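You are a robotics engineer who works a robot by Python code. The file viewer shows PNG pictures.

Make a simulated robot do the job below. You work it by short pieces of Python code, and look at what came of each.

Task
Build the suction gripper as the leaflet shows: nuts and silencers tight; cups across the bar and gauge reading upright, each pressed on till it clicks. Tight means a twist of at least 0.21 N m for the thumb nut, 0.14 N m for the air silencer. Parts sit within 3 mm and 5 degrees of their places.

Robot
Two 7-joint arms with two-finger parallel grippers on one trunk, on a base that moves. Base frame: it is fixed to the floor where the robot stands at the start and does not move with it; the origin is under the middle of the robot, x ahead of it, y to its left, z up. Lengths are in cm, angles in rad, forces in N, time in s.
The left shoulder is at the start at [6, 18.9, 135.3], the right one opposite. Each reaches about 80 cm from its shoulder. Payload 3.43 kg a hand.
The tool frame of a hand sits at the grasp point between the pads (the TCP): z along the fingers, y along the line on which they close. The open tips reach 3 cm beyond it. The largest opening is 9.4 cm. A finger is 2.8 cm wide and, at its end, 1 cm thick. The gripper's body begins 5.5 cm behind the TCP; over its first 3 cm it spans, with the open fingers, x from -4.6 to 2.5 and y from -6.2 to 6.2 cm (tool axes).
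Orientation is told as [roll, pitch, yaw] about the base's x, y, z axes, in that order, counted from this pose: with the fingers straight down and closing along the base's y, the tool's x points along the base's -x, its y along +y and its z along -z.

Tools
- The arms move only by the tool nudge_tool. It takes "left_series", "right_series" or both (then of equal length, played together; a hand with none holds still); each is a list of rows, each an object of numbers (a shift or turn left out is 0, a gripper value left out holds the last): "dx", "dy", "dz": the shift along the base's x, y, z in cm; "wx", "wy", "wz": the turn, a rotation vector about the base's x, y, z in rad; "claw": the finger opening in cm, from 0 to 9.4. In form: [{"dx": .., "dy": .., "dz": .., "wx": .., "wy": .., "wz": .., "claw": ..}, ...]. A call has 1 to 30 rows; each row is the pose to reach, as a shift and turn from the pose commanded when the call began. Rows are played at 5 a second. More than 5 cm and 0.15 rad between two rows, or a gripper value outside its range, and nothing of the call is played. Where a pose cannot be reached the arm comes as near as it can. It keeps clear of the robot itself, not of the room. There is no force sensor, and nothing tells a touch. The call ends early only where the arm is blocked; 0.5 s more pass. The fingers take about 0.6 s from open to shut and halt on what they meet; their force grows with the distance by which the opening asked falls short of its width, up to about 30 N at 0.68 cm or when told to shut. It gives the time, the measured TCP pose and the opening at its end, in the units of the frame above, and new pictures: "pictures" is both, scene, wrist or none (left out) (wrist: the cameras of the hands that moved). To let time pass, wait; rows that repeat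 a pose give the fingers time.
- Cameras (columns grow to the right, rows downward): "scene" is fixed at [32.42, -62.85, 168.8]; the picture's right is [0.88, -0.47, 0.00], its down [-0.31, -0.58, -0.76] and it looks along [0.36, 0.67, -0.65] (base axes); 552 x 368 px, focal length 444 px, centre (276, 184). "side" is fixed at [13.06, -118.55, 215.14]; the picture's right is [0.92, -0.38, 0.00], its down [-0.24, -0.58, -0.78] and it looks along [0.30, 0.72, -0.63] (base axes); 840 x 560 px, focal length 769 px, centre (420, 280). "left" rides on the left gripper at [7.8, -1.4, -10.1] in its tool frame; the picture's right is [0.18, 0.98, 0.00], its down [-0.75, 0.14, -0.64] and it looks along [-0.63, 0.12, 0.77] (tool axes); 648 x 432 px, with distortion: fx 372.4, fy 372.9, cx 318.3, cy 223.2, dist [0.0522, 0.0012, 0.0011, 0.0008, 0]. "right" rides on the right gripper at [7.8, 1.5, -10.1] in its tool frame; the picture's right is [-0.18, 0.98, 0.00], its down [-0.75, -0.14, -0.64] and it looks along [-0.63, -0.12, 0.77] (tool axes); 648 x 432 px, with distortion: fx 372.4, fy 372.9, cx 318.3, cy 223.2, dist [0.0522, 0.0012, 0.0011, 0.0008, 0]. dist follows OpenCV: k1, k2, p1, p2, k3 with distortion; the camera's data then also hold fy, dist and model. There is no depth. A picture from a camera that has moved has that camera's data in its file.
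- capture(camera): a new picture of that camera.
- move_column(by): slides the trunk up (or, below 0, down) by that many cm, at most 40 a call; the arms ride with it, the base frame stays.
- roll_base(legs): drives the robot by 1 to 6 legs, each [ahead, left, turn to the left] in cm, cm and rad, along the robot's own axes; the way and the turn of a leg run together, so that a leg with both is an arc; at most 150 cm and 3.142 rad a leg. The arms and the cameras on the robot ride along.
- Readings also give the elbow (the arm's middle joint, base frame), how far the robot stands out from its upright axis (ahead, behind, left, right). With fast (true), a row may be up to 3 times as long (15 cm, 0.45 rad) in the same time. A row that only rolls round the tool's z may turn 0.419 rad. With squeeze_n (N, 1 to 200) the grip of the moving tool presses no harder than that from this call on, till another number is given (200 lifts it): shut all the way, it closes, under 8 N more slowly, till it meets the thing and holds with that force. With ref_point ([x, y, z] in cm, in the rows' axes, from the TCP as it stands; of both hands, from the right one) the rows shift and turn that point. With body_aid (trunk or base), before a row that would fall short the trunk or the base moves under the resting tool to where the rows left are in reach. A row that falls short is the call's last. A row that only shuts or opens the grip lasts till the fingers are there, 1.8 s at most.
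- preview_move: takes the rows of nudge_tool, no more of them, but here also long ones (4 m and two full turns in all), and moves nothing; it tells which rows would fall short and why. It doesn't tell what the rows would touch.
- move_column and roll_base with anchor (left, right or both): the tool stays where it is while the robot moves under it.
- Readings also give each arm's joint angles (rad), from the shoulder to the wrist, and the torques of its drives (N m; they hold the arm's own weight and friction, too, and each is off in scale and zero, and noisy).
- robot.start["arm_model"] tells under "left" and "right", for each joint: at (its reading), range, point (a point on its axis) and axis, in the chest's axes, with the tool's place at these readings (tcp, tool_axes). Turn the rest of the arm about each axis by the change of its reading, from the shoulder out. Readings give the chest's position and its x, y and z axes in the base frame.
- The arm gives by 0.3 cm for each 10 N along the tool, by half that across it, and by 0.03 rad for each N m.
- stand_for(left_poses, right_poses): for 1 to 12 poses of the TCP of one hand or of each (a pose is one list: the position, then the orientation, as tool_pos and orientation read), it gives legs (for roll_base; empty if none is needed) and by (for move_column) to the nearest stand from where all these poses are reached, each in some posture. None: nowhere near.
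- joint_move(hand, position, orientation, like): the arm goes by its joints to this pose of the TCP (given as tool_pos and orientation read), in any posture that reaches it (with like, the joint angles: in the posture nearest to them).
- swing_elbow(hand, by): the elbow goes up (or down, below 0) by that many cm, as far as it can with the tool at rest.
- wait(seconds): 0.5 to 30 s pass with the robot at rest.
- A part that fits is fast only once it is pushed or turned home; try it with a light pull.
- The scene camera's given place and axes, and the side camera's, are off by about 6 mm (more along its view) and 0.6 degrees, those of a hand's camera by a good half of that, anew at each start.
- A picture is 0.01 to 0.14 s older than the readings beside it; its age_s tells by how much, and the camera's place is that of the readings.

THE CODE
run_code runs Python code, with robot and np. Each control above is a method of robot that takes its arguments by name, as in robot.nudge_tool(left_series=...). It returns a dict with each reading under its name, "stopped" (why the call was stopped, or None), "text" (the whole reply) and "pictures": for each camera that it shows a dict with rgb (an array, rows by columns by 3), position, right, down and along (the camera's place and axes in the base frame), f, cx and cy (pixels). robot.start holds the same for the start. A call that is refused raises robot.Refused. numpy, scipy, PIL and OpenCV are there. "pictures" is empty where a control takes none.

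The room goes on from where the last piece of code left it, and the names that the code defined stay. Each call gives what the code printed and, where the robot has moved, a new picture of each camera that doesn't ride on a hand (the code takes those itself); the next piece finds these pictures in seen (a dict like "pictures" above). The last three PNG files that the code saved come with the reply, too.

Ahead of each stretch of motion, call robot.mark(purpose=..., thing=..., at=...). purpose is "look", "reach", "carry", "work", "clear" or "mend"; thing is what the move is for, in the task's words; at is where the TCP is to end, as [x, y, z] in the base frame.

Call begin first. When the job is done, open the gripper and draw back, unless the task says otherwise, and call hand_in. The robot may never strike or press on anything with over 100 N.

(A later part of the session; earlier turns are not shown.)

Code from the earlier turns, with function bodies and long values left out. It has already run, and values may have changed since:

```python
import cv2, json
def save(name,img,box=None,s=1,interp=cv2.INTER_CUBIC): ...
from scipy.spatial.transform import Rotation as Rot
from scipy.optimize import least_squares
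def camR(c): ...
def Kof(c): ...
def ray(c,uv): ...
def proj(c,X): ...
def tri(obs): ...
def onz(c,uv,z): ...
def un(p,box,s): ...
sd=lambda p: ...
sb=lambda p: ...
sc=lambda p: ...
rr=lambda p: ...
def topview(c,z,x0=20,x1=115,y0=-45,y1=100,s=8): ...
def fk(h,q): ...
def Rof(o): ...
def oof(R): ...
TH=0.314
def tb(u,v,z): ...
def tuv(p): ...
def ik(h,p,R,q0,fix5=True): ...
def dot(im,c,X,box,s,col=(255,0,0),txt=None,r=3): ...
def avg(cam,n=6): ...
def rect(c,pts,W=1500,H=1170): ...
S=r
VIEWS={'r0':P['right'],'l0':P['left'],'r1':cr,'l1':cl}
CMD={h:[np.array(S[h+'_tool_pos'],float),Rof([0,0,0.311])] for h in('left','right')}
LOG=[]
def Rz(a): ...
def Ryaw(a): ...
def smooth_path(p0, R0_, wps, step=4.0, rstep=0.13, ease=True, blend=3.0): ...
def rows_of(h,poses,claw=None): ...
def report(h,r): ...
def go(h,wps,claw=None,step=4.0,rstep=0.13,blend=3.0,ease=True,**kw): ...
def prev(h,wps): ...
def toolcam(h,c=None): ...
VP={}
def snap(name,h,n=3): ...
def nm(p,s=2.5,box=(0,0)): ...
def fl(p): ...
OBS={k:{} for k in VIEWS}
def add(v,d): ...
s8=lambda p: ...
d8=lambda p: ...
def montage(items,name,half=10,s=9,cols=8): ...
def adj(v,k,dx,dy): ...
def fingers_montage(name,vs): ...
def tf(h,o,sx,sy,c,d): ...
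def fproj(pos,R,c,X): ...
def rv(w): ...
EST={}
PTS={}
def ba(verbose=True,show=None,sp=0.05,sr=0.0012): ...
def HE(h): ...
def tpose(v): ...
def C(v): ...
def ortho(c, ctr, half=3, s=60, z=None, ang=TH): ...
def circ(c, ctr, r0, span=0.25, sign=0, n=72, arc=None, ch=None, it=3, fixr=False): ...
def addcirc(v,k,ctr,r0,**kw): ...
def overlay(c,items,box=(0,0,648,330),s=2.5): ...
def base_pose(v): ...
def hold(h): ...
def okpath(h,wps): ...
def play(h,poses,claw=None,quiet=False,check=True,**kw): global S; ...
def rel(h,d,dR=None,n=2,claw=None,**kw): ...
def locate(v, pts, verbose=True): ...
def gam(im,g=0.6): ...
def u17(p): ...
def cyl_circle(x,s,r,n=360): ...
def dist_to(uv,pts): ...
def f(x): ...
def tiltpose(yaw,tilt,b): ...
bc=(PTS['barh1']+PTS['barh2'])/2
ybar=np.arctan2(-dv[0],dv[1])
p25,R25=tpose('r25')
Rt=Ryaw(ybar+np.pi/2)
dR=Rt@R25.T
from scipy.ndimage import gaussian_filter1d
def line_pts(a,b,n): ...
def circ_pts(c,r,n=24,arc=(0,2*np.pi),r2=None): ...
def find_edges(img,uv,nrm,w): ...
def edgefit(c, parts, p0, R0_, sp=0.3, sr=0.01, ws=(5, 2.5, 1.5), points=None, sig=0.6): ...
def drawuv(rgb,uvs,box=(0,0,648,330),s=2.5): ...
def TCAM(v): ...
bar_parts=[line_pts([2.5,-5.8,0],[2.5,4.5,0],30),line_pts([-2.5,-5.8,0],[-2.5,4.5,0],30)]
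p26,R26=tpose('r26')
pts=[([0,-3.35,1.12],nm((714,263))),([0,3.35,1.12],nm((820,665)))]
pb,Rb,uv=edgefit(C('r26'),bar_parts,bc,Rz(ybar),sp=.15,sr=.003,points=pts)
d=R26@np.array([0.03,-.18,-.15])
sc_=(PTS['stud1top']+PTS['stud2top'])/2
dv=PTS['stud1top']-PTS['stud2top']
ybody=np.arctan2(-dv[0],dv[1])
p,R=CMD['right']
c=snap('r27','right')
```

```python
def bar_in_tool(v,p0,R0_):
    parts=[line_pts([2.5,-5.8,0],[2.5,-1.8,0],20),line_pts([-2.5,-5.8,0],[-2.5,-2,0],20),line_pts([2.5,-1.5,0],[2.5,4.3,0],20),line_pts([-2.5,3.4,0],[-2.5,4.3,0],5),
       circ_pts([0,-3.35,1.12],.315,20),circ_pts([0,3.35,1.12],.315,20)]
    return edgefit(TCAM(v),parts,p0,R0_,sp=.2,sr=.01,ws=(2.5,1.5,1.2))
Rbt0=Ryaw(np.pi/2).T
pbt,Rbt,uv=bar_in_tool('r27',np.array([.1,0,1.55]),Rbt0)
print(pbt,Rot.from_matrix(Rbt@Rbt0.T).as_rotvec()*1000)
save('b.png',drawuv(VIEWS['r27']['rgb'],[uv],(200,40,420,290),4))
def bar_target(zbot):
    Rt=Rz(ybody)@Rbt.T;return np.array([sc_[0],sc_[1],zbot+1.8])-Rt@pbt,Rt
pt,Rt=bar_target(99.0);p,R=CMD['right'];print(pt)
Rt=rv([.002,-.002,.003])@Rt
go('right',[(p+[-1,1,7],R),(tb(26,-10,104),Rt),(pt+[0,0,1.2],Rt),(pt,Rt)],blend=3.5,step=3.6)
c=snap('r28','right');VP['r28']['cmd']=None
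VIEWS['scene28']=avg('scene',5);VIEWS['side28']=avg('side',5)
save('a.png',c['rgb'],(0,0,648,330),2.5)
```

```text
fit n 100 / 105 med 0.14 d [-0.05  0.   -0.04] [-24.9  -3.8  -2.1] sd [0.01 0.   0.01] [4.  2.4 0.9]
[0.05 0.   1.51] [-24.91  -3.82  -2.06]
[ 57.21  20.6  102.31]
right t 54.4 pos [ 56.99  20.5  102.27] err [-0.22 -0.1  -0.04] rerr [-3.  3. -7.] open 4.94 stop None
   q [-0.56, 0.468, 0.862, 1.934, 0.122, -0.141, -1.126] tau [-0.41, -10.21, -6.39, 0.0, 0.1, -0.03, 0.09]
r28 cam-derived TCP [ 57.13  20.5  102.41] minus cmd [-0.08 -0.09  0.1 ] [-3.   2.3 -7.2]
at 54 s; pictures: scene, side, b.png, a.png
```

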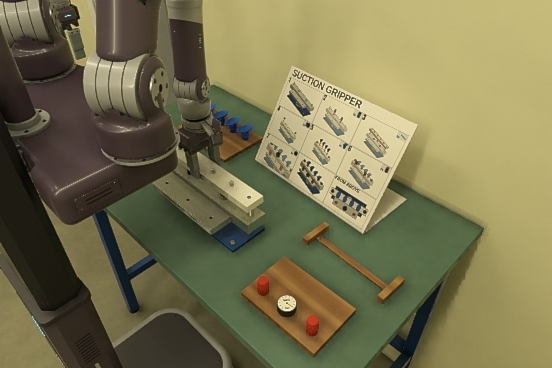

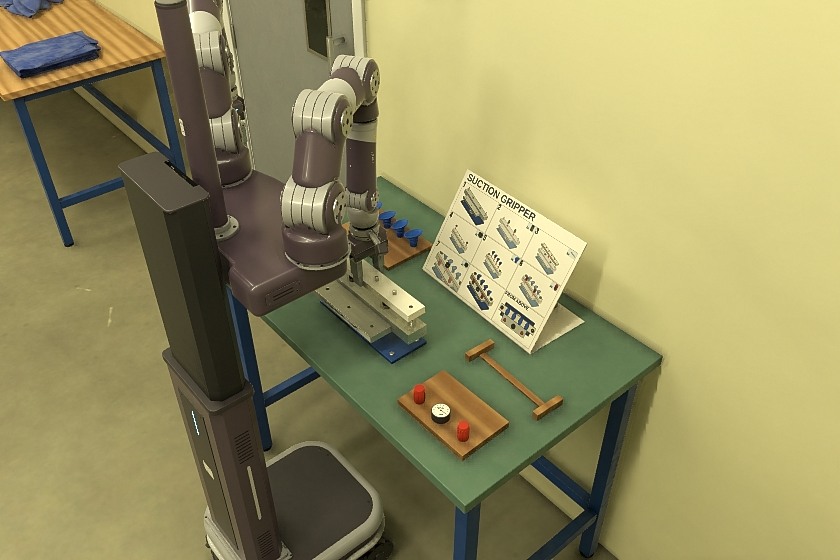

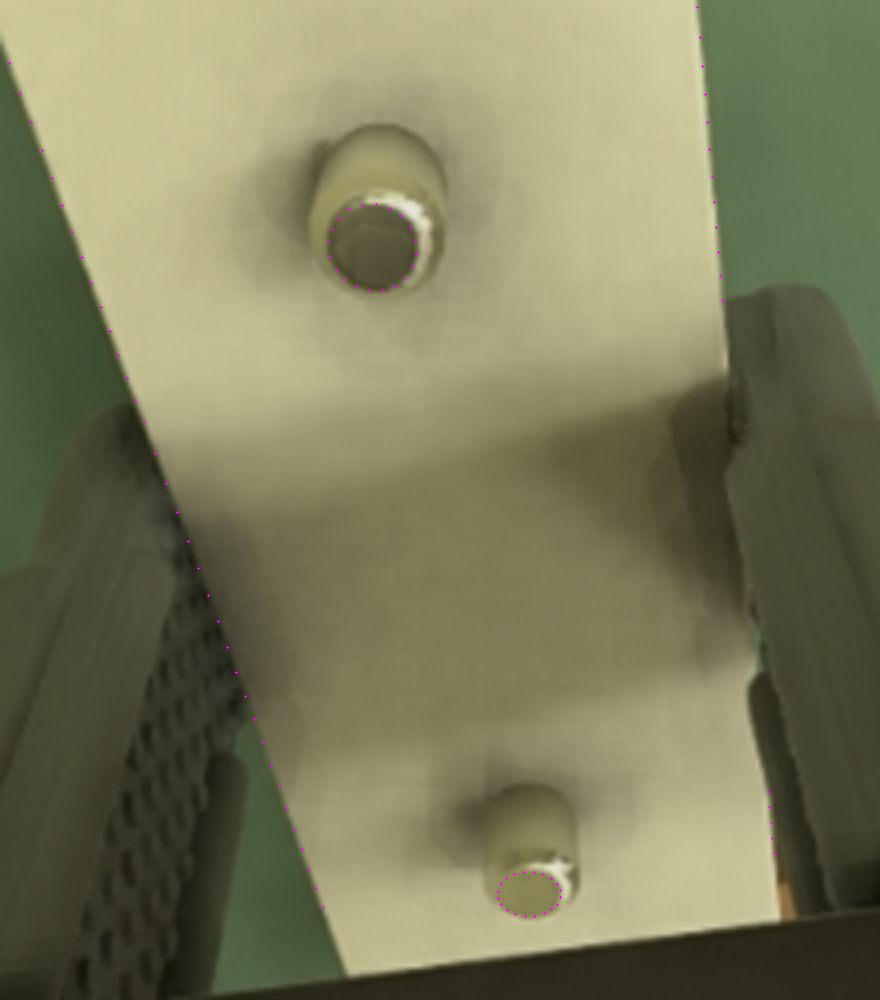

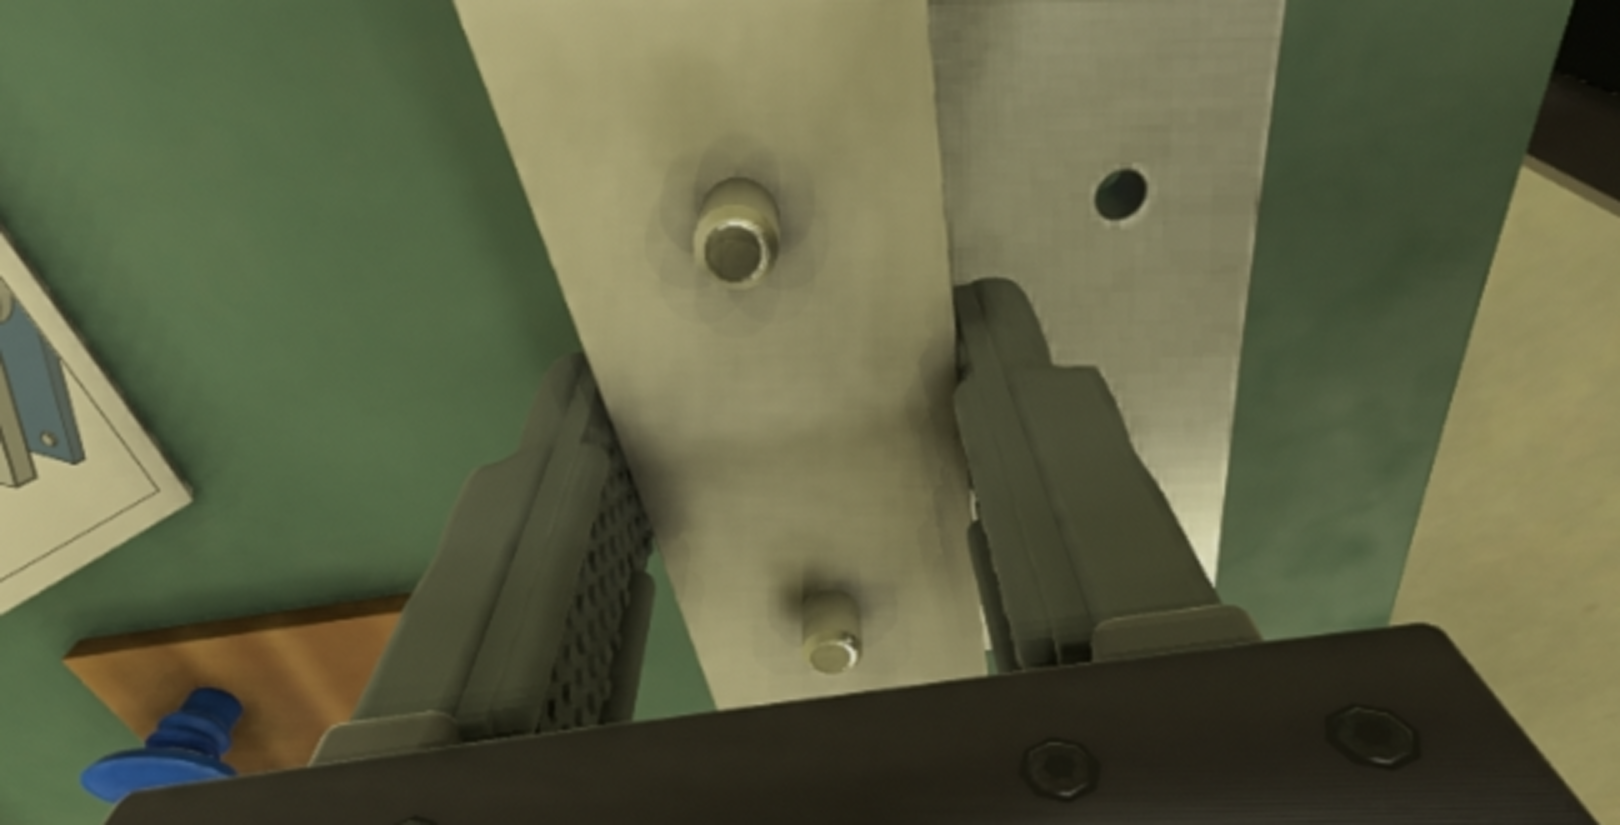

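```python
def bar_in_tool(v,p0,R0_,sr=np.array([.003,.01,.01])):
    parts=[line_pts([2.5,-5.8,0],[2.5,-1.8,0],20),line_pts([-2.5,-5.8,0],[-2.5,-2,0],20),line_pts([2.5,-1.5,0],[2.5,4.3,0],20),line_pts([-2.5,3.4,0],[-2.5,4.3,0],5),
       circ_pts([0,-3.35,1.12],.315,20),circ_pts([0,3.35,1.12],.315,20)]
    return edgefit(TCAM(v),parts,p0,R0_,sp=.2,sr=sr,ws=(2.5,1.5,1.2))
for v in('r26','r27','r28'):
    for sr in(np.array([.0005,.01,.01]),np.array([.02,.02,.02])):
        a,b,uv=bar_in_tool(v,np.array([.05,0 if v!='r26' else -.22,1.5 if v!='r26' else 1.4]),Rbt0,sr)
# shelf front edge in body frame, from the earlier views
BO=np.array([sc_[0],sc_[1],PTS['pk2'][2]]);RBO=Rz(ybody)
def line_probe(c,a,b,n=40,w=4):
    X,T=line_pts(BO+RBO@np.array(a),BO+RBO@np.array(b),n);cR=camR(c);uv=fproj(c['position'],cR,c,X);t=fproj(c['position'],cR,c,X+.01*T)-uv;t/=np.linalg.norm(t,axis=1)[:,None]
    E,ok=find_edges(c['rgb'],uv,np.stack([-t[:,1],t[:,0]],1),w)
    Y=np.array([RBO.T@(onz(c,e,X[0,2])-BO) for e in E[ok]]);k=np.polyfit(Y[:,1],Y[:,0],1);return 'u0 %.3f slope %.1f mrad rms %.3f n %d'%(k[1],k[0]*1000,np.std(Y[:,0]-np.polyval(k,Y[:,1])),ok.sum())
zs=PTS['pg'][2]-BO[2];print(zs)
for v,v0,v1 in(('r20',-4,10),('r21',-4,10),('r22',-10,3.5),('r23',-10,3),('r18',-1.5,11),('r28',-3.5,9)):
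    print(v,line_probe(C(v),[-9,v0,zs],[-9,v1,zs]))
for v,v0,v1 in(('r20',-4,0),('r21',-4,0),('r22',-10,-5),('r23',-10,-5),('r18',-3,4),('r7',-10,2),('r14',-17,-10),('r6',-14,-2)):
    print(v,line_probe(C(v),[2.8,v0,0],[2.8,v1,0]))
```

```text
fit n 101 / 105 med 0.13 d [-0.02 -0.   -0.01] [-0.1  1.9 -2.1] sd [0.01 0.   0.01] [0.5 2.2 1. ]
  fit n 101 / 105 med 0.09 d [ 0.01 -0.   -0.04] [-18.1   2.8  -2.6] sd [0.01 0.   0.01] [3.9 2.3 0.9]
  fit n 101 / 105 med 0.14 d [-0.02  0.01  0.05] [-0.2 -6.1 -1.1] sd [0.01 0.   0.01] [0.5 2.3 1. ]
  fit n 100 / 105 med 0.14 d [0.   0.   0.01] [-26.   -4.   -2.1] sd [0.01 0.   0.01] [3.9 2.4 0.9]
  fit n 100 / 105 med 0.34 d [-0.01 -0.    0.05] [ -0.4 -10.7  -2.1] sd [0.01 0.   0.01] [0.7 2.5 1.1]
  fit n 101 / 105 med 0.2 d [0.01 0.   0.02] [-27.3  -6.4  -3.4] sd [0.01 0.   0.01] [3.8 2.4 1. ]
-1.254774352141382
r20 u0 -8.941 slope -2.2 mrad rms 0.006 n 37
r21 u0 -8.941 slope -1.8 mrad rms 0.006 n 37
r22 u0 -8.956 slope -0.5 mrad rms 0.004 n 39
r23 u0 -8.956 slope -1.2 mrad rms 0.005 n 39
r18 u0 -8.960 slope 1.3 mrad rms 0.005 n 38
r28 u0 -9.030 slope -0.4 mrad rms 0.006 n 37
r20 u0 2.765 slope -17.7 mrad rms 0.032 n 40
r21 u0 2.806 slope 0.1 mrad rms 0.005 n 40
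r22 u0 2.781 slope -3.8 mrad rms 0.063 n 35
r23 u0 2.898 slope 9.3 mrad rms 0.054 n 34
r18 u0 2.813 slope -2.7 mrad rms 0.058 n 40
r7 u0 2.770 slope -4.1 mrad rms 0.040 n 40
r14 u0 2.676 slope -9.1 mrad rms 0.029 n 30
r6 u0 2.814 slope -0.1 mrad rms 0.005 n 40
at 54 s; pictures: none, as the robot has not moved
```

```python
def hand_from_body(v,parts,sp=.08,sr=np.array([.0015,.0015,.004]),ws=(4,2,1.5)):
    # fits the body's pose in the tool frame, returns the hand's pose in the world
    EST.pop('v_'+v,None);p0,R0_=base_pose(v)
    X=np.vstack([a for a,b in parts])@RBO.T+BO;T=np.vstack([b for a,b in parts])@RBO.T
    t=TCAM(v);tR=camR(t);d=np.zeros(6)
    def P_(d,Y):
        R=rv(d[3:])@R0_;return fproj(p0+d[:3]+R@t['position'],R@tR,t,Y)
    for w in ws:
        uv=P_(d,X);tt=P_(d,X+.01*T)-uv;tt/=np.linalg.norm(tt,axis=1)[:,None];nrm=np.stack([-tt[:,1],tt[:,0]],1)
        E,ok=find_edges(t['rgb'],uv,nrm,w)
        s=least_squares(lambda d:np.r_[((P_(d,X[ok])-E[ok])*nrm[ok]).sum(1)/.8,d[:3]/sp,d[3:]/sr],d,loss='soft_l1');d=s.x
    sd_=np.sqrt(np.diag(np.linalg.inv(s.jac.T@s.jac)))
    print('  hand fit n',ok.sum(),'/',len(ok),'med',(np.median(np.abs(s.fun[:-6]))*.8).round(2),'d',d[:3],(d[3:]*1000).round(1),'sd',sd_[:3],(sd_[3:]*1000).round(1))
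    EST['v_'+v]=d;return p0+d[:3],rv(d[3:])@R0_,P_(d,X)
def inb(X): return RBO.T@(np.array(X)-BO)
def bar_state(v):
    a,b,uv=bar_in_tool(v,np.array([.04,0,1.55]),Rbt0,np.array([.0005,.01,.01]))
    ph,Rh,uv2=hand_from_body(v,[line_pts([-8.952,-3.5,zs],[-8.952,9,zs],40),circ_pts(inb(PTS['pg']),.475,30)])
    pb,Rb=ph+Rh@a,Rh@b
    print(' hole1 low',inb(pb+Rb@np.array([0,16,-1.8]))-inb(PTS['stud1top']),'hole2 low',inb(pb+Rb@np.array([0,-16,-1.8]))-inb(PTS['stud2top']),'rot',Rot.from_matrix(RBO.T@Rb).as_rotvec()*1000)
    return pb,Rb,uv,uv2
pb,Rb,uv,uv2=bar_state('r28')
def bar_fixed(vs,pb,Rb):
    ims=[]
    for v,box in vs:
        c=C(v);parts=[line_pts([2.5,-18,0],[2.5,-5,0],25),line_pts([-2.5,-18,0],[-2.5,-5,0],25),line_pts([-2.5,-18,0],[2.5,-18,0],10),line_pts([-2.5,-18,-1.8],[-2.5,-5,-1.8],25),line_pts([-2.5,-18,-1.8],[2.5,-18,-1.8],10),circ_pts([0,-16,0],.47,10)]
        X=np.vstack([a for a,b in parts])@Rb.T+pb
        hp=proj(c,pb+Rb@np.array([0,-16,0]));Xc,r_,e=circ(c,pb+Rb@np.array([0,-16,0]),.45,span=.35,sign=1);print(v,'hole2 top seen',inb(Xc),r_,e)
        ims.append(drawuv(c['rgb'],[proj(c,X),proj(c,np.array([PTS['stud2top'],PTS['stud2top']-[0,0,3.18]]))],box,10))
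    return np.hstack(ims)
save('a.png',bar_fixed([('scene28',(200,165,280,235)),('side28',(360,270,440,340))],pb,Rb))
```

```text
fit n 100 / 105 med 0.31 d [-0. -0.  0.] [ -0.4 -10.2  -2.4] sd [0.01 0.   0.01] [0.7 2.5 1.1]
  hand fit n 67 / 70 med 0.09 d [ 0.03  0.13 -0.01] [ 0.2 -0.2 -0.3] sd [0.03 0.03 0.06] [1.5 1.5 1.7]
 hole1 low [0.01 0.12 0.88] hole2 low [-0.11  0.07  0.71] rot [  5.41 -24.    -4.02]
scene28 hole2 top seen [ -0.14 -15.83   5.69] 0.4539844667650713 0.015072518231102838
side28 hole2 top seen [ -0.12 -15.79   5.69] 0.4535984071872039 0.021589340149160946
at 54 s; pictures: a.png
```

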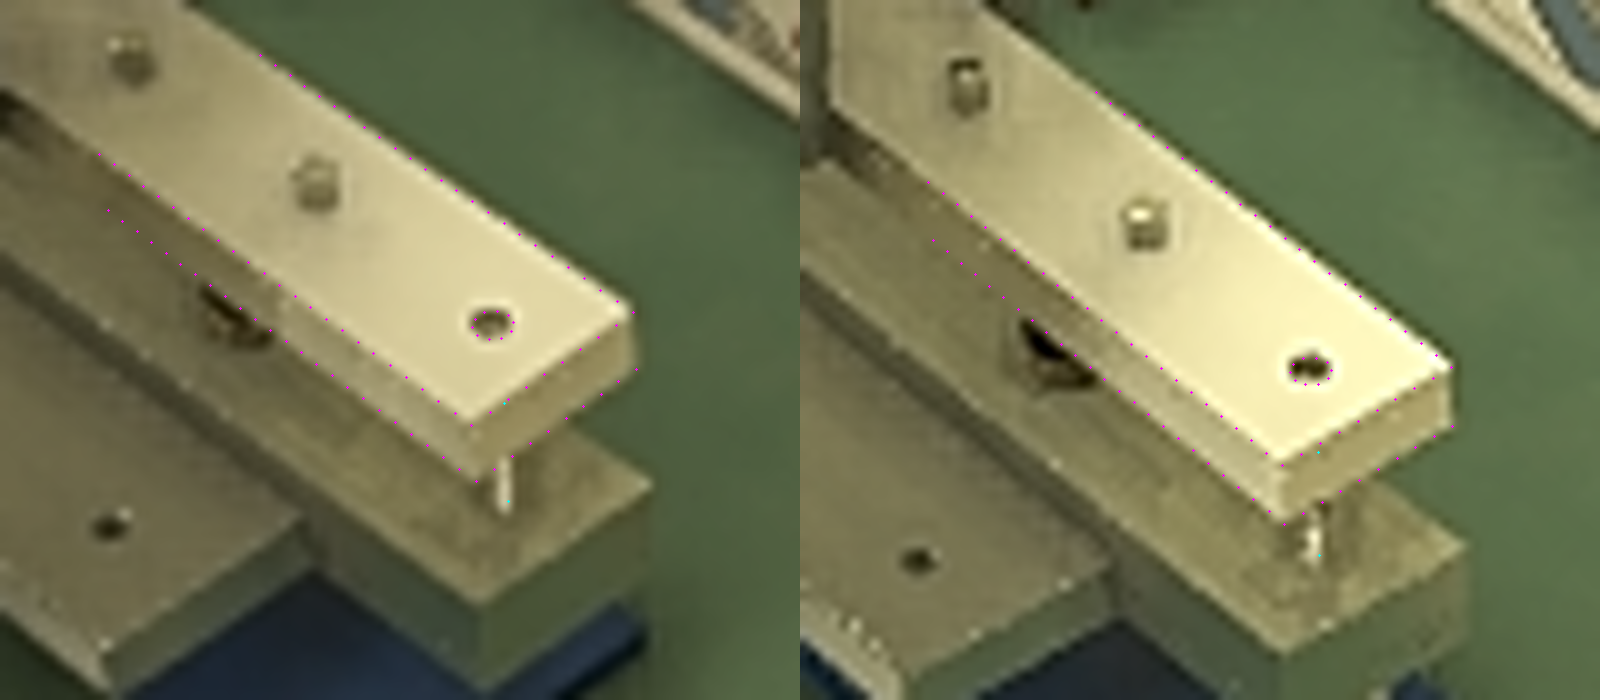

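```python
def move_obj(h,piv,dp,dw,n=3,**kw):
    p,R=CMD[h];poses=[]
    for i in range(n):
        t=(i+1)/n;ts=min(1,t*1.5);dR=rv(np.array(dw)*ts);poses.append((piv+dR@(p-piv)+np.array(dp)*[ts,ts,t],dR@R))
    return play(h,poses,**kw)
piv=pb+Rb@np.array([0,0,-1.8])
move_obj('right',piv,RBO@np.array([.05,-.09,-.5]),RBO@np.array([-.001,.024,.0036]))
c=snap('r29','right');VP['r29']['cmd']=None
VIEWS['scene29']=avg('scene',5);VIEWS['side29']=avg('side',5)
pb,Rb,uv,uv2=bar_state('r29')
save('a.png',bar_fixed([('scene29',(200,165,280,235)),('side29',(360,270,440,340))],pb,Rb))
```

```text
right t 55.3 pos [ 57.15  20.49 101.83] err [-0.21 -0.07  0.02] rerr [-3. -0. -3.] open 4.94 stop None
   q [-0.545, 0.48, 0.873, 1.901, 0.047, -0.113, -1.075] tau [-0.56, -10.42, -6.44, 0.05, -0.04, -0.07, 0.11]
r29 cam-derived TCP [ 57.39  20.61 101.82] minus cmd [0.03 0.06 0.01] [-0.1  0.5 -3.2]
  fit n 100 / 105 med 0.21 d [ 0.01 -0.    0.04] [-0.2 -1.1 -2.2] sd [0.01 0.   0.01] [0.6 2.5 1. ]
  hand fit n 67 / 70 med 0.08 d [-0.02  0.05 -0.  ] [ 0.2  0.  -0.1] sd [0.03 0.03 0.06] [1.5 1.5 1.7]
 hole1 low [-0.03  0.01  0.19] hole2 low [ 0.08 -0.03  0.31] rot [-3.47 -2.81  3.68]
scene29 hole2 top seen [  0.03 -15.95   5.29] 0.3997950464268265 0.0211774579813869
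side29 hole2 top seen [  0.04 -15.99   5.29] 0.4330061430196119 0.015010124619553616
at 55 s; pictures: scene, side, a.png
```

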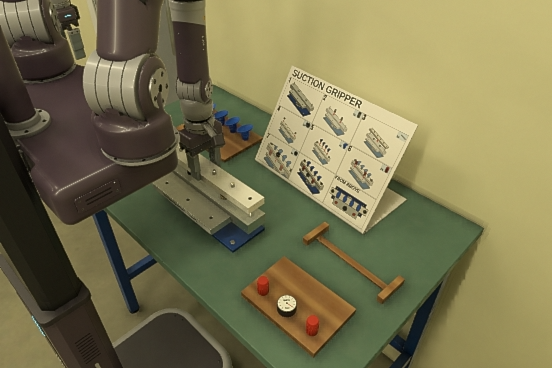

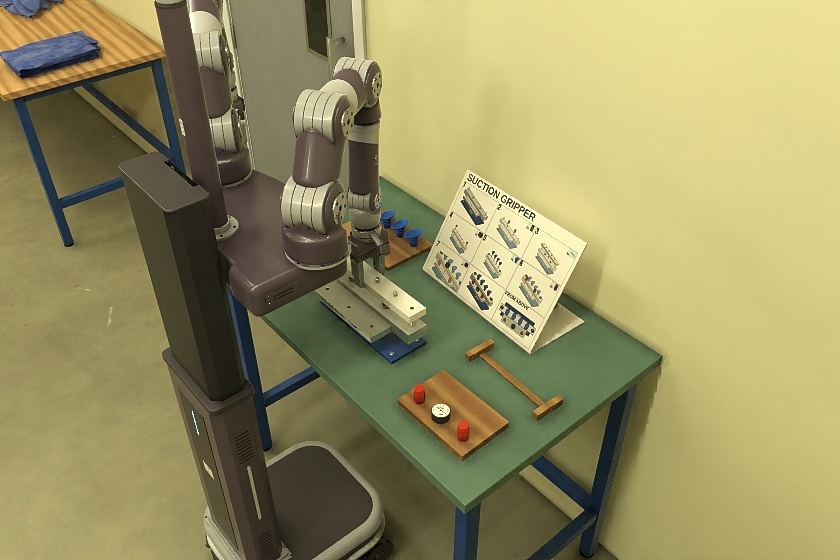

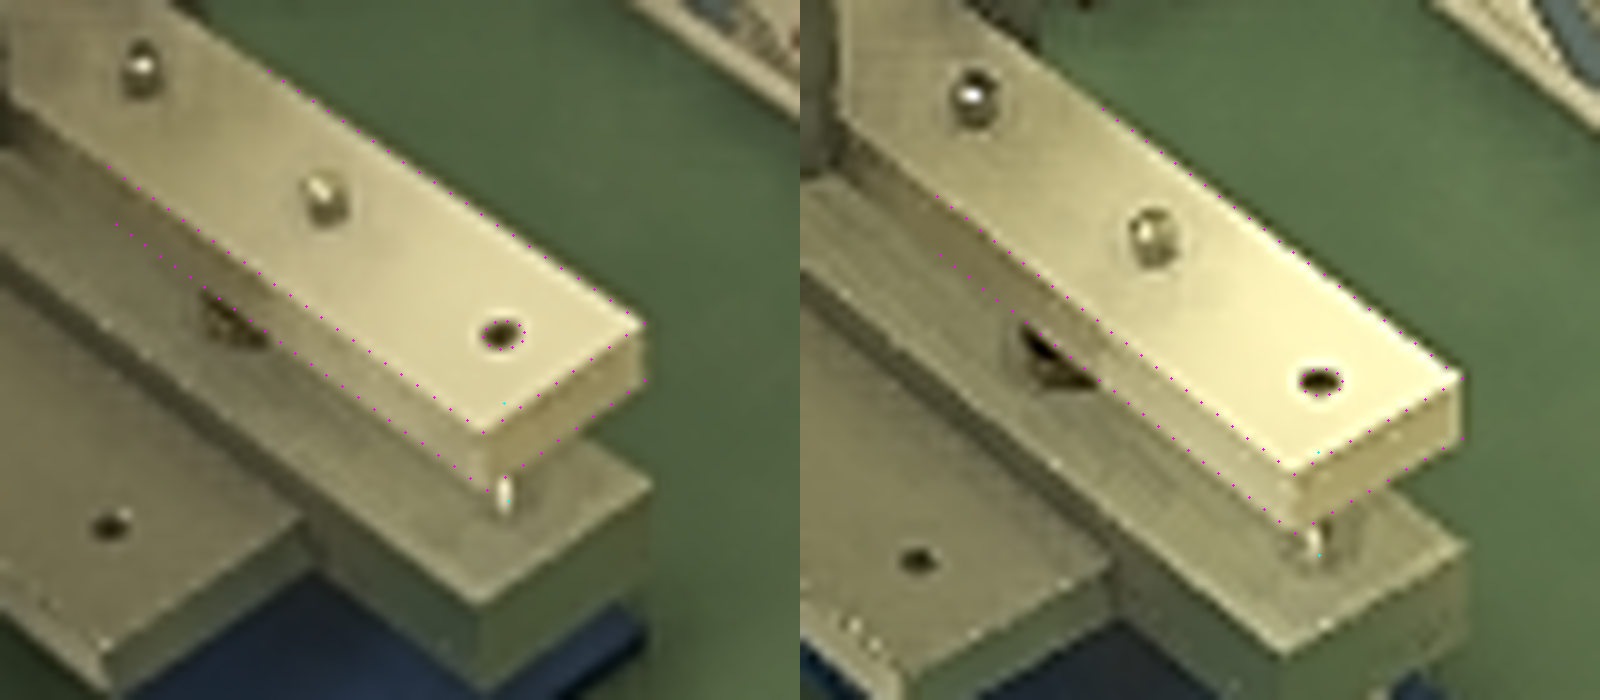

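```python
piv=pb+Rb@np.array([0,0,-1.8])
move_obj('right',piv,RBO@np.array([-.015,0,-.75]),RBO@np.array([0,0,-.0015]),n=4)
c=snap('r30','right');VP['r30']['cmd']=None
VIEWS['scene30']=avg('scene',3);VIEWS['side30']=avg('side',3)
pb,Rb,uv,uv2=bar_state('r30')
save('a.png',bar_fixed([('scene30',(200,165,280,235)),('side30',(360,270,440,340))],pb,Rb))
```

```text
right t 56.5 pos [ 57.33  20.59 101.2 ] err [-0.01  0.04  0.14] rerr [-0. -2. -1.] open 4.94 stop None
   q [-0.538, 0.503, 0.883, 1.881, 0.031, -0.131, -1.066] tau [0.44, -9.73, -5.1, 1.46, -0.16, 0.5, 0.18]
r30 cam-derived TCP [ 57.32  20.56 101.15] minus cmd [-0.02  0.01  0.09] [ 0.3  0.4 -2.8]
  fit n 101 / 105 med 0.37 d [-0.01 -0.    0.02] [-0.4 -6.6 -1.5] sd [0.01 0.   0.01] [0.7 2.5 1.1]
  hand fit n 68 / 70 med 0.07 d [-0.01 -0.02 -0.03] [-0.1 -0.1 -0.7] sd [0.03 0.03 0.06] [1.5 1.5 1.7]
 hole1 low [ 0.05 -0.02 -0.36] hole2 low [ 0.11 -0.07 -0.45] rot [ 2.96 -3.77  1.9 ]
scene30 hole2 top seen [  0.08 -15.97   4.53] 0.4097197554398059 0.02034896998096153
side30 hole2 top seen [  0.1  -15.94   4.53] 0.4354832393139173 0.021237427825157584
at 57 s; pictures: scene, side, a.png
```

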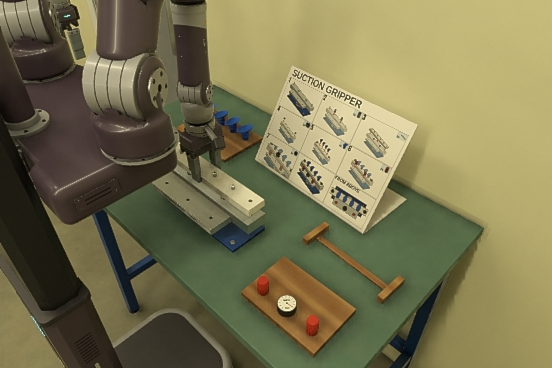

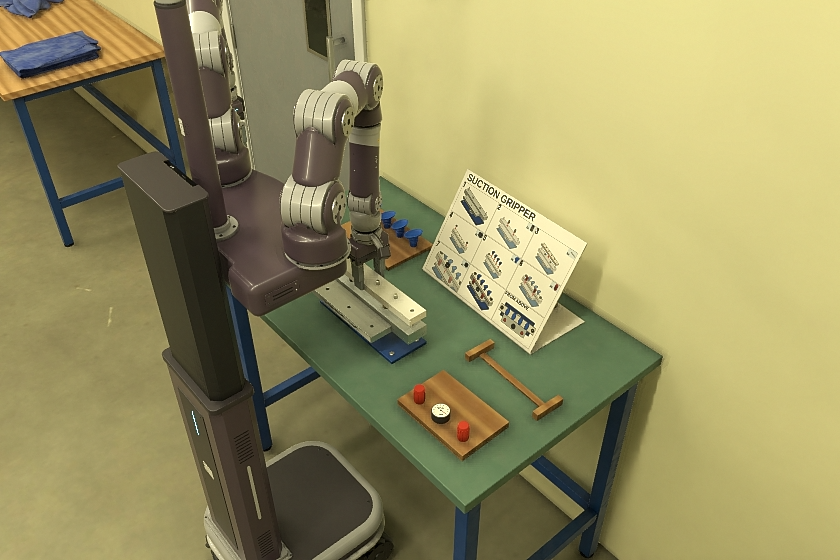

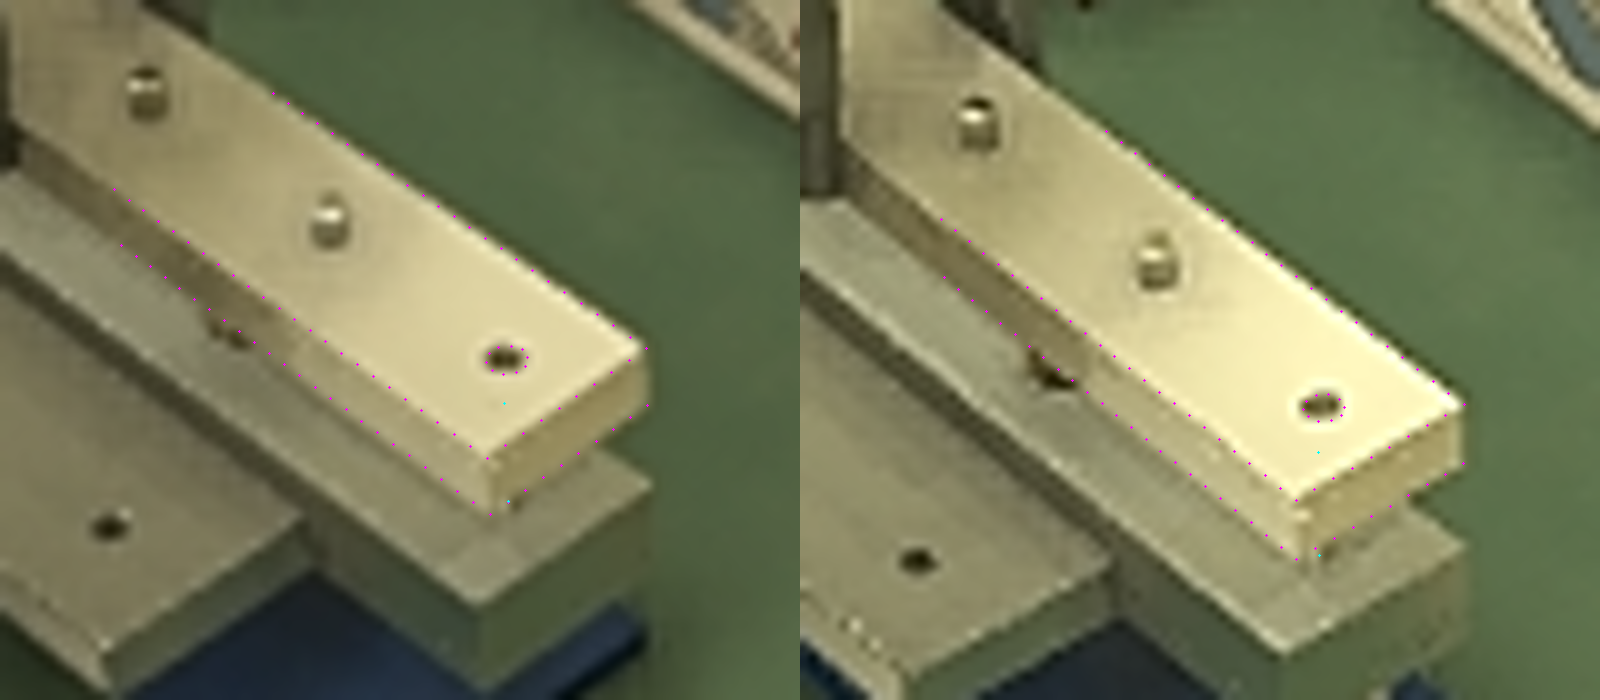

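```python
p,R=CMD['right'];d=RBO@np.array([.07,.03,0])
play('right',[(p+d+[0,0,-z],R) for z in(.3,.8,1.4,1.9)])
c=snap('r31','right');VP['r31']['cmd']=None
pb,Rb,uv,uv2=bar_state('r31')
VIEWS['scene31']=avg('scene',3);VIEWS['side31']=avg('side',3)
save('a.png',bar_fixed([('scene31',(200,165,280,235)),('side31',(360,270,440,340))],pb,Rb))
```

```text
right t 57.7 pos [57.29 20.48 99.22] err [-0.11 -0.12  0.06] rerr [-1.  1. -1.] open 4.94 stop None
   q [-0.538, 0.571, 0.901, 1.824, 0.023, -0.155, -1.056] tau [0.16, -10.86, -5.94, 1.01, 0.68, 0.13, -0.24]
r31 cam-derived TCP [57.5  20.52 99.19] minus cmd [ 0.1  -0.08  0.03] [-2.1  0.9 -2.2]
  fit n 100 / 105 med 0.17 d [0.01 0.   0.03] [-0.2  1.4 -0.6] sd [0.01 0.   0.01] [0.5 2.5 1. ]
  hand fit n 69 / 70 med 0.09 d [-0.03  0.08 -0.02] [ 0.2 -0.1 -1. ] sd [0.03 0.02 0.05] [1.5 1.5 1.6]
 hole1 low [ 0.1  -0.05 -2.46] hole2 low [ 0.13 -0.1  -2.27] rot [-5.94 -1.92  1.  ]
scene31 hole2 top seen [ -0.01 -15.96   2.7 ] 0.5963554754831341 0.0370367806502051
side31 hole2 top seen [  0.21 -16.22   2.7 ] 0.2889298957720094 0.03272007992891496
at 58 s; pictures: scene, side, a.png
```

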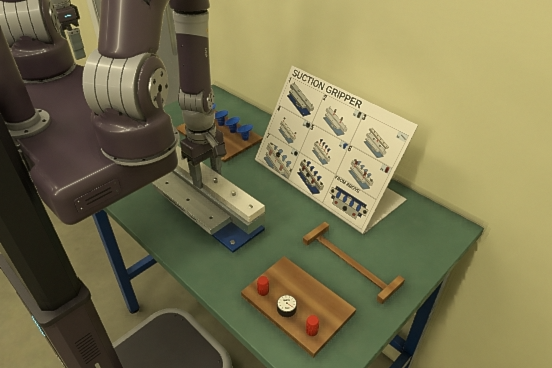

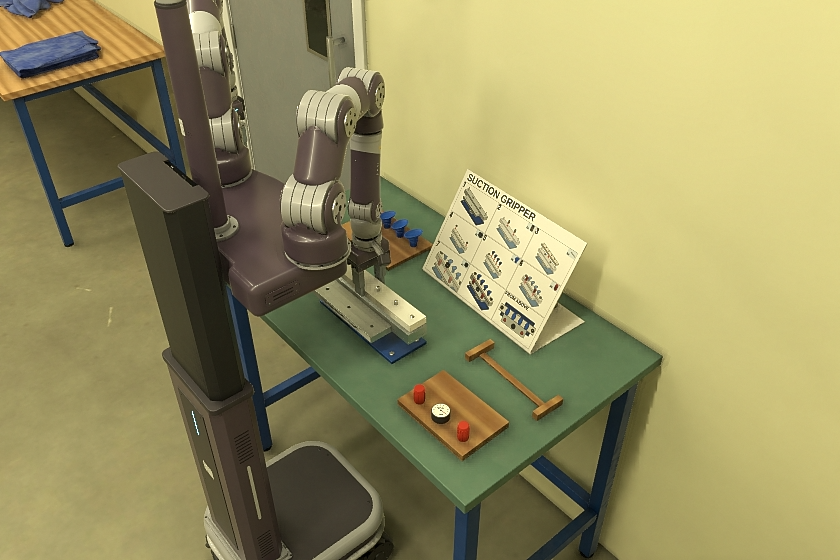

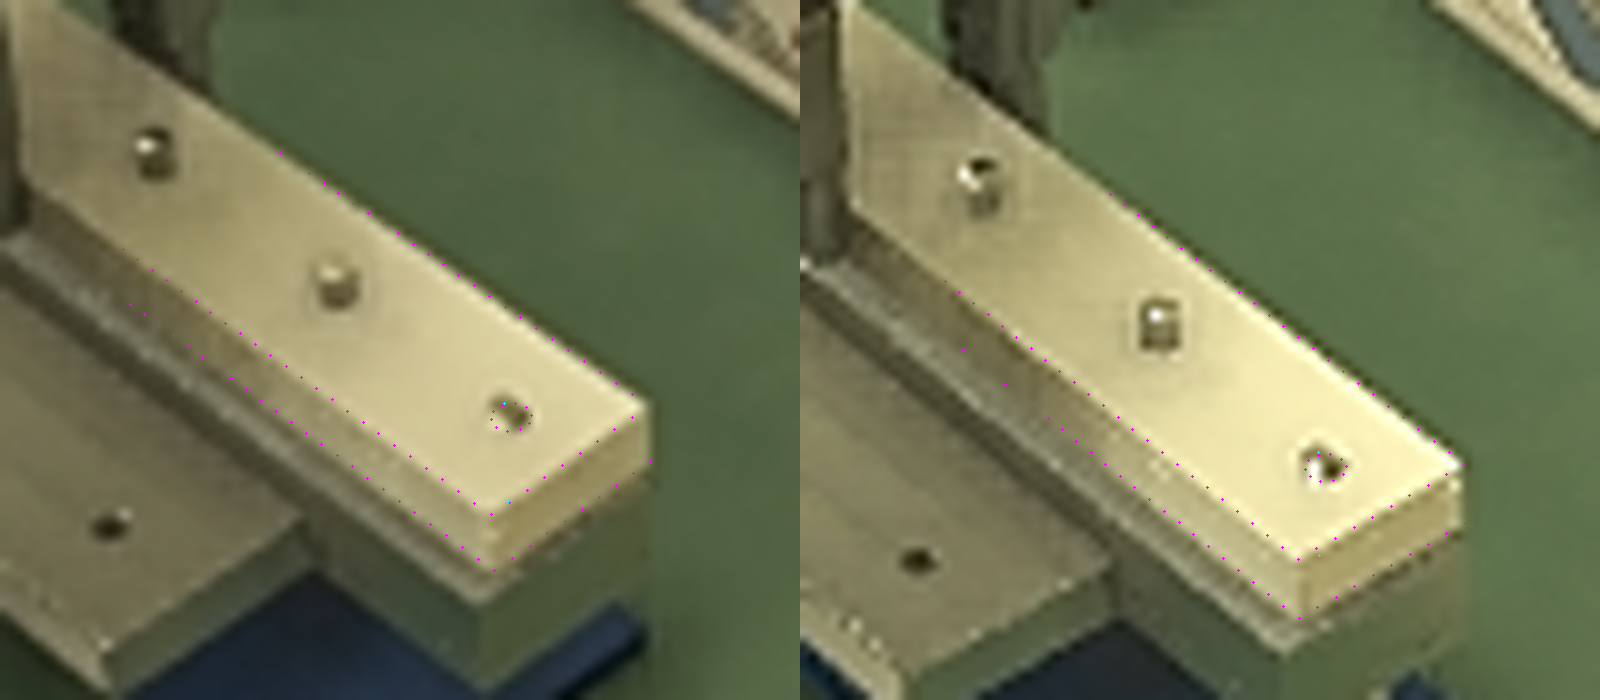

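```python
p,R=CMD['right']
play('right',[(p+[0,0,-z],R) for z in(.4,.7,.92)])
c=snap('r32','right');VP['r32']['cmd']=None
pb,Rb,uv,uv2=bar_state('r32')
VIEWS['scene32']=avg('scene',3);VIEWS['side32']=avg('side',3)
save('a.png',bar_fixed([('scene32',(200,165,280,235)),('side32',(360,270,440,340))],pb,Rb))
```

```text
right t 58.9 pos [57.18 20.51 98.43] err [-0.22 -0.09  0.19] rerr [-1.  1. -1.] open 5.03 stop None
   q [-0.541, 0.6, 0.908, 1.799, 0.019, -0.166, -1.051] tau [-0.29, -8.32, -4.83, -0.04, -0.05, -0.4, 0.1]
r32 cam-derived TCP [57.18 20.55 98.36] minus cmd [-0.22 -0.05  0.12] [-1.9  1.6  0.3]
  fit n 100 / 105 med 0.18 d [0.01 0.   0.02] [-0.2  1.4  0. ] sd [0.01 0.   0.01] [0.5 2.5 1. ]
  hand fit n 68 / 70 med 0.07 d [ 0.06  0.03 -0.02] [ 0.  -0.1 -0.5] sd [0.03 0.02 0.05] [1.5 1.5 1.6]
 hole1 low [-0.04 -0.03 -3.27] hole2 low [ 0.03 -0.08 -3.09] rot [-5.78 -1.6   2.07]
scene32 hole2 top seen [ -0.05 -16.04   1.89] 0.4886116807262391 0.03563468437520245
side32 hole2 top seen [  0.05 -16.27   1.89] 0.24507146093177623 0.032860668657478026
at 59 s; pictures: scene, side, a.png
```

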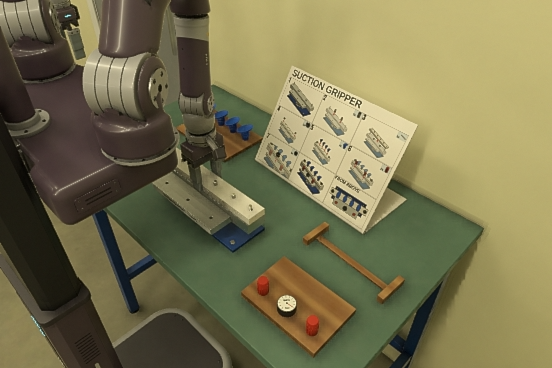

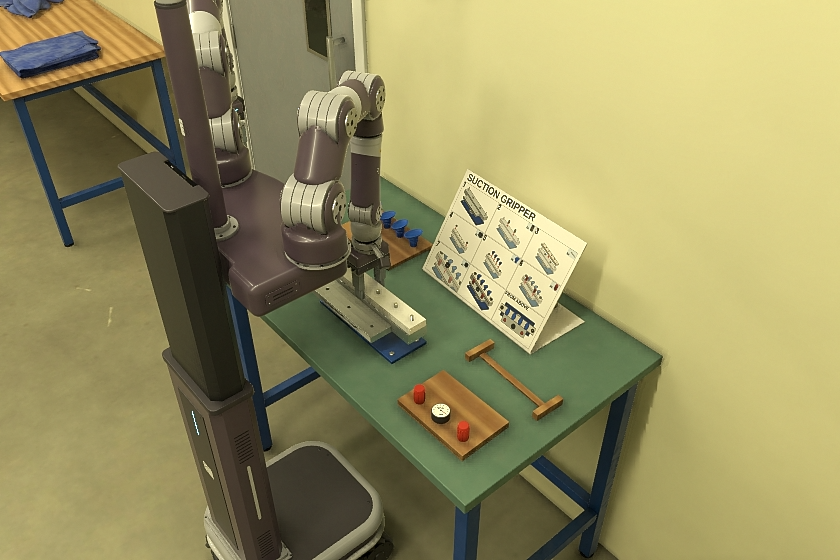

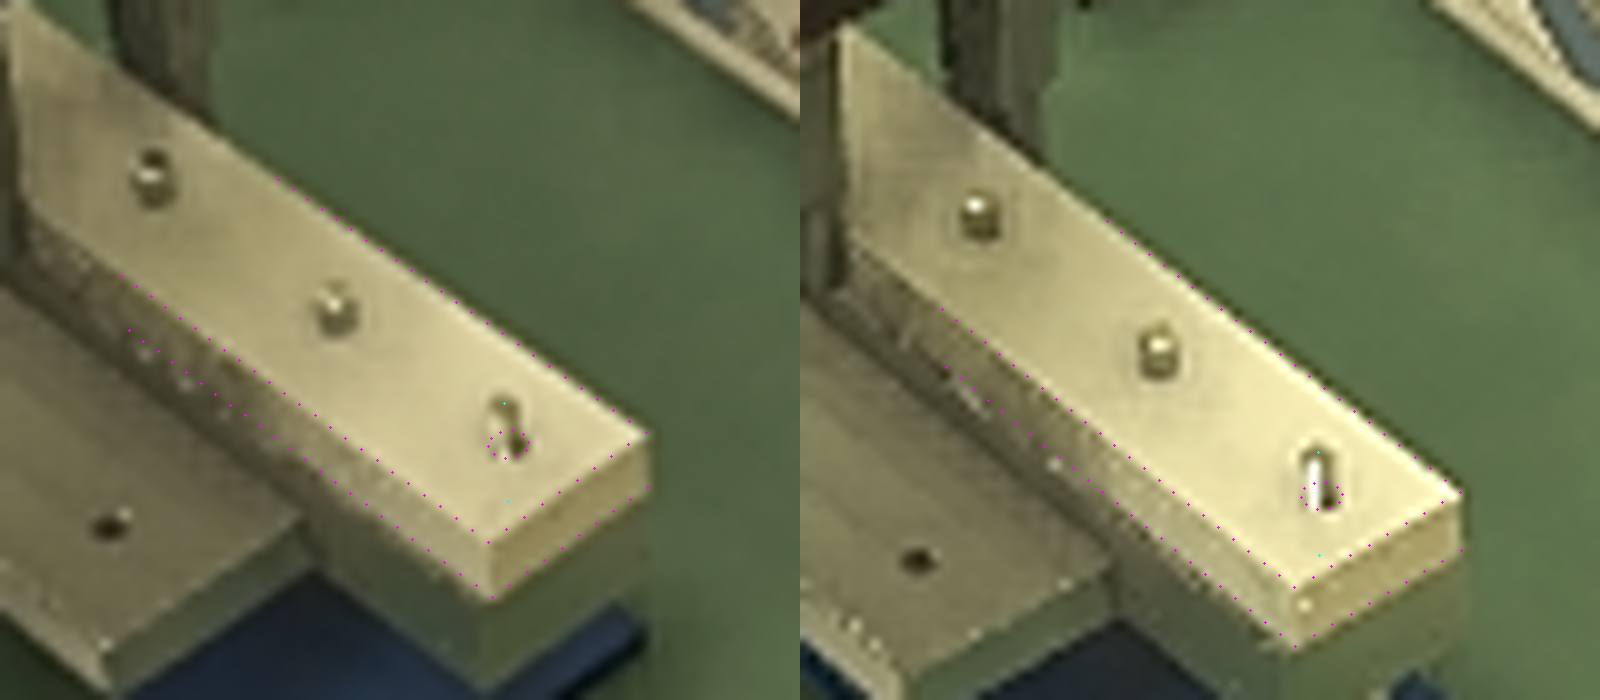

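```python
def pad_to(poses,n): return poses+[poses[-1]]*(n-len(poses))
def play2(PL,PR,cl=None,cr=None,**kw):
    global S
    n=max(len(PL),len(PR));PL=pad_to(PL,n);PR=pad_to(PR,n)
    ex=lambda c:None if c is None else (list(c)+[c[-1]]*(n-len(c)) if hasattr(c,'__len__') else c)
    rl=rows_of('left',PL,ex(cl));rr_=rows_of('right',PR,ex(cr))
    t=robot.preview_move(left_series=rl,right_series=rr_)['text']
    if 'fall short' in t: raise RuntimeError(t)
    r=robot.nudge_tool(left_series=rl,right_series=rr_,**kw);S=r
    CMD['left']=[np.array(PL[-1][0],float),PL[-1][1]];CMD['right']=[np.array(PR[-1][0],float),PR[-1][1]]
    report('left',r);report('right',r)
    extra=[l for l in r['text'].split('\n') if not any(l.startswith(k) for k in('clock','left_','right_','trunk','robot x','stands','chest')) and 'joints allow' not in l]
    if extra or r['stopped']: print('!!',r['stopped'],extra)
    return r
# rebase the left hand's commanded pose on the mean of its readings at rest
Lr=[l[3] for l in LOG];CMD['left']=[np.mean([l['left_tool_pos'] for l in Lr],0),Rof(np.mean([l['left_orientation'] for l in Lr],0))];print(CMD['left'][0],oof(CMD['left'][1])*1000,np.std([l['left_tool_pos'] for l in Lr],0))
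robot.mark(purpose="clear",thing="bar",at=[float(x) for x in CMD['right'][0]+[0,0,5]])
play('right',[hold('right')],claw=6.6)
c=snap('r33','right');VP['r33']['cmd']=None
n1=PTS['nut1']
robot.mark(purpose="reach",thing="first thumb nut",at=[float(n1[0]),float(n1[1]),89.8])
p,R=CMD['right']
PR=smooth_path(p,R,[(p+[0,0,5],R),(tb(18,-25,104),R),(tb(13,-42.5,104),Ryaw(TH+np.pi/2))],blend=2.5)
PL=smooth_path(*CMD['left'],[([n1[0],n1[1],101],Ryaw(TH+np.pi/2))])
play2(PL,PR,cl=5.2,cr=[6.6]*4+[5.0])
c=snap('l2','left');c2=snap('r34','right')
save('a.png',c['rgb'],(0,0,648,330),2.5);save('b.png',c2['rgb'],(0,0,648,330),2.5)
```

```text
[ 37.46  73.25 116.05] [ -1.66   2.   311.  ] [0.05 0.09 0.06]
right t 60.3 pos [57.22 20.55 98.2 ] err [-0.18 -0.05 -0.04] rerr [-3.  2.  1.] open 6.59 stop None
   q [-0.541, 0.607, 0.906, 1.792, 0.026, -0.164, -1.058] tau [-0.5, -10.3, -5.7, 0.54, 0.15, 0.13, 0.04]
r33 cam-derived TCP [57.16 20.69 98.17] minus cmd [-0.24  0.09 -0.07] [-1.5  1.2 -1.2]
left t 64.1 pos [ 68.42  57.88 101.08] err [-0.04 -0.04  0.08] rerr [-4.  3. -2.] open 5.24 stop None
   q [0.164, 0.901, 0.499, 1.302, 0.003, 0.445, 1.405] tau [0.54, -16.16, -9.28, -1.7, -0.01, -0.13, 0.1]
right t 64.1 pos [ 64.96 -22.23 104.13] err [-0.13 -0.12  0.13] rerr [ 3. -0.  0.] open 4.97 stop None
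   q [1.119, 0.665, 0.527, 1.777, 0.01, 0.175, -2.704] tau [-0.12, -12.15, -7.47, -1.42, 0.15, -0.02, 0.0]
l2 cam-derived TCP [ 68.45  58.05 101.09] minus cmd [-0.02  0.13  0.09] [-3.8  4.2 -2.4]
r34 cam-derived TCP [ 64.86 -22.14 103.98] minus cmd [-0.23 -0.03 -0.02] [ 0.9 -0.7  1.5]
at 64 s; pictures: scene, side, a.png, b.png
```

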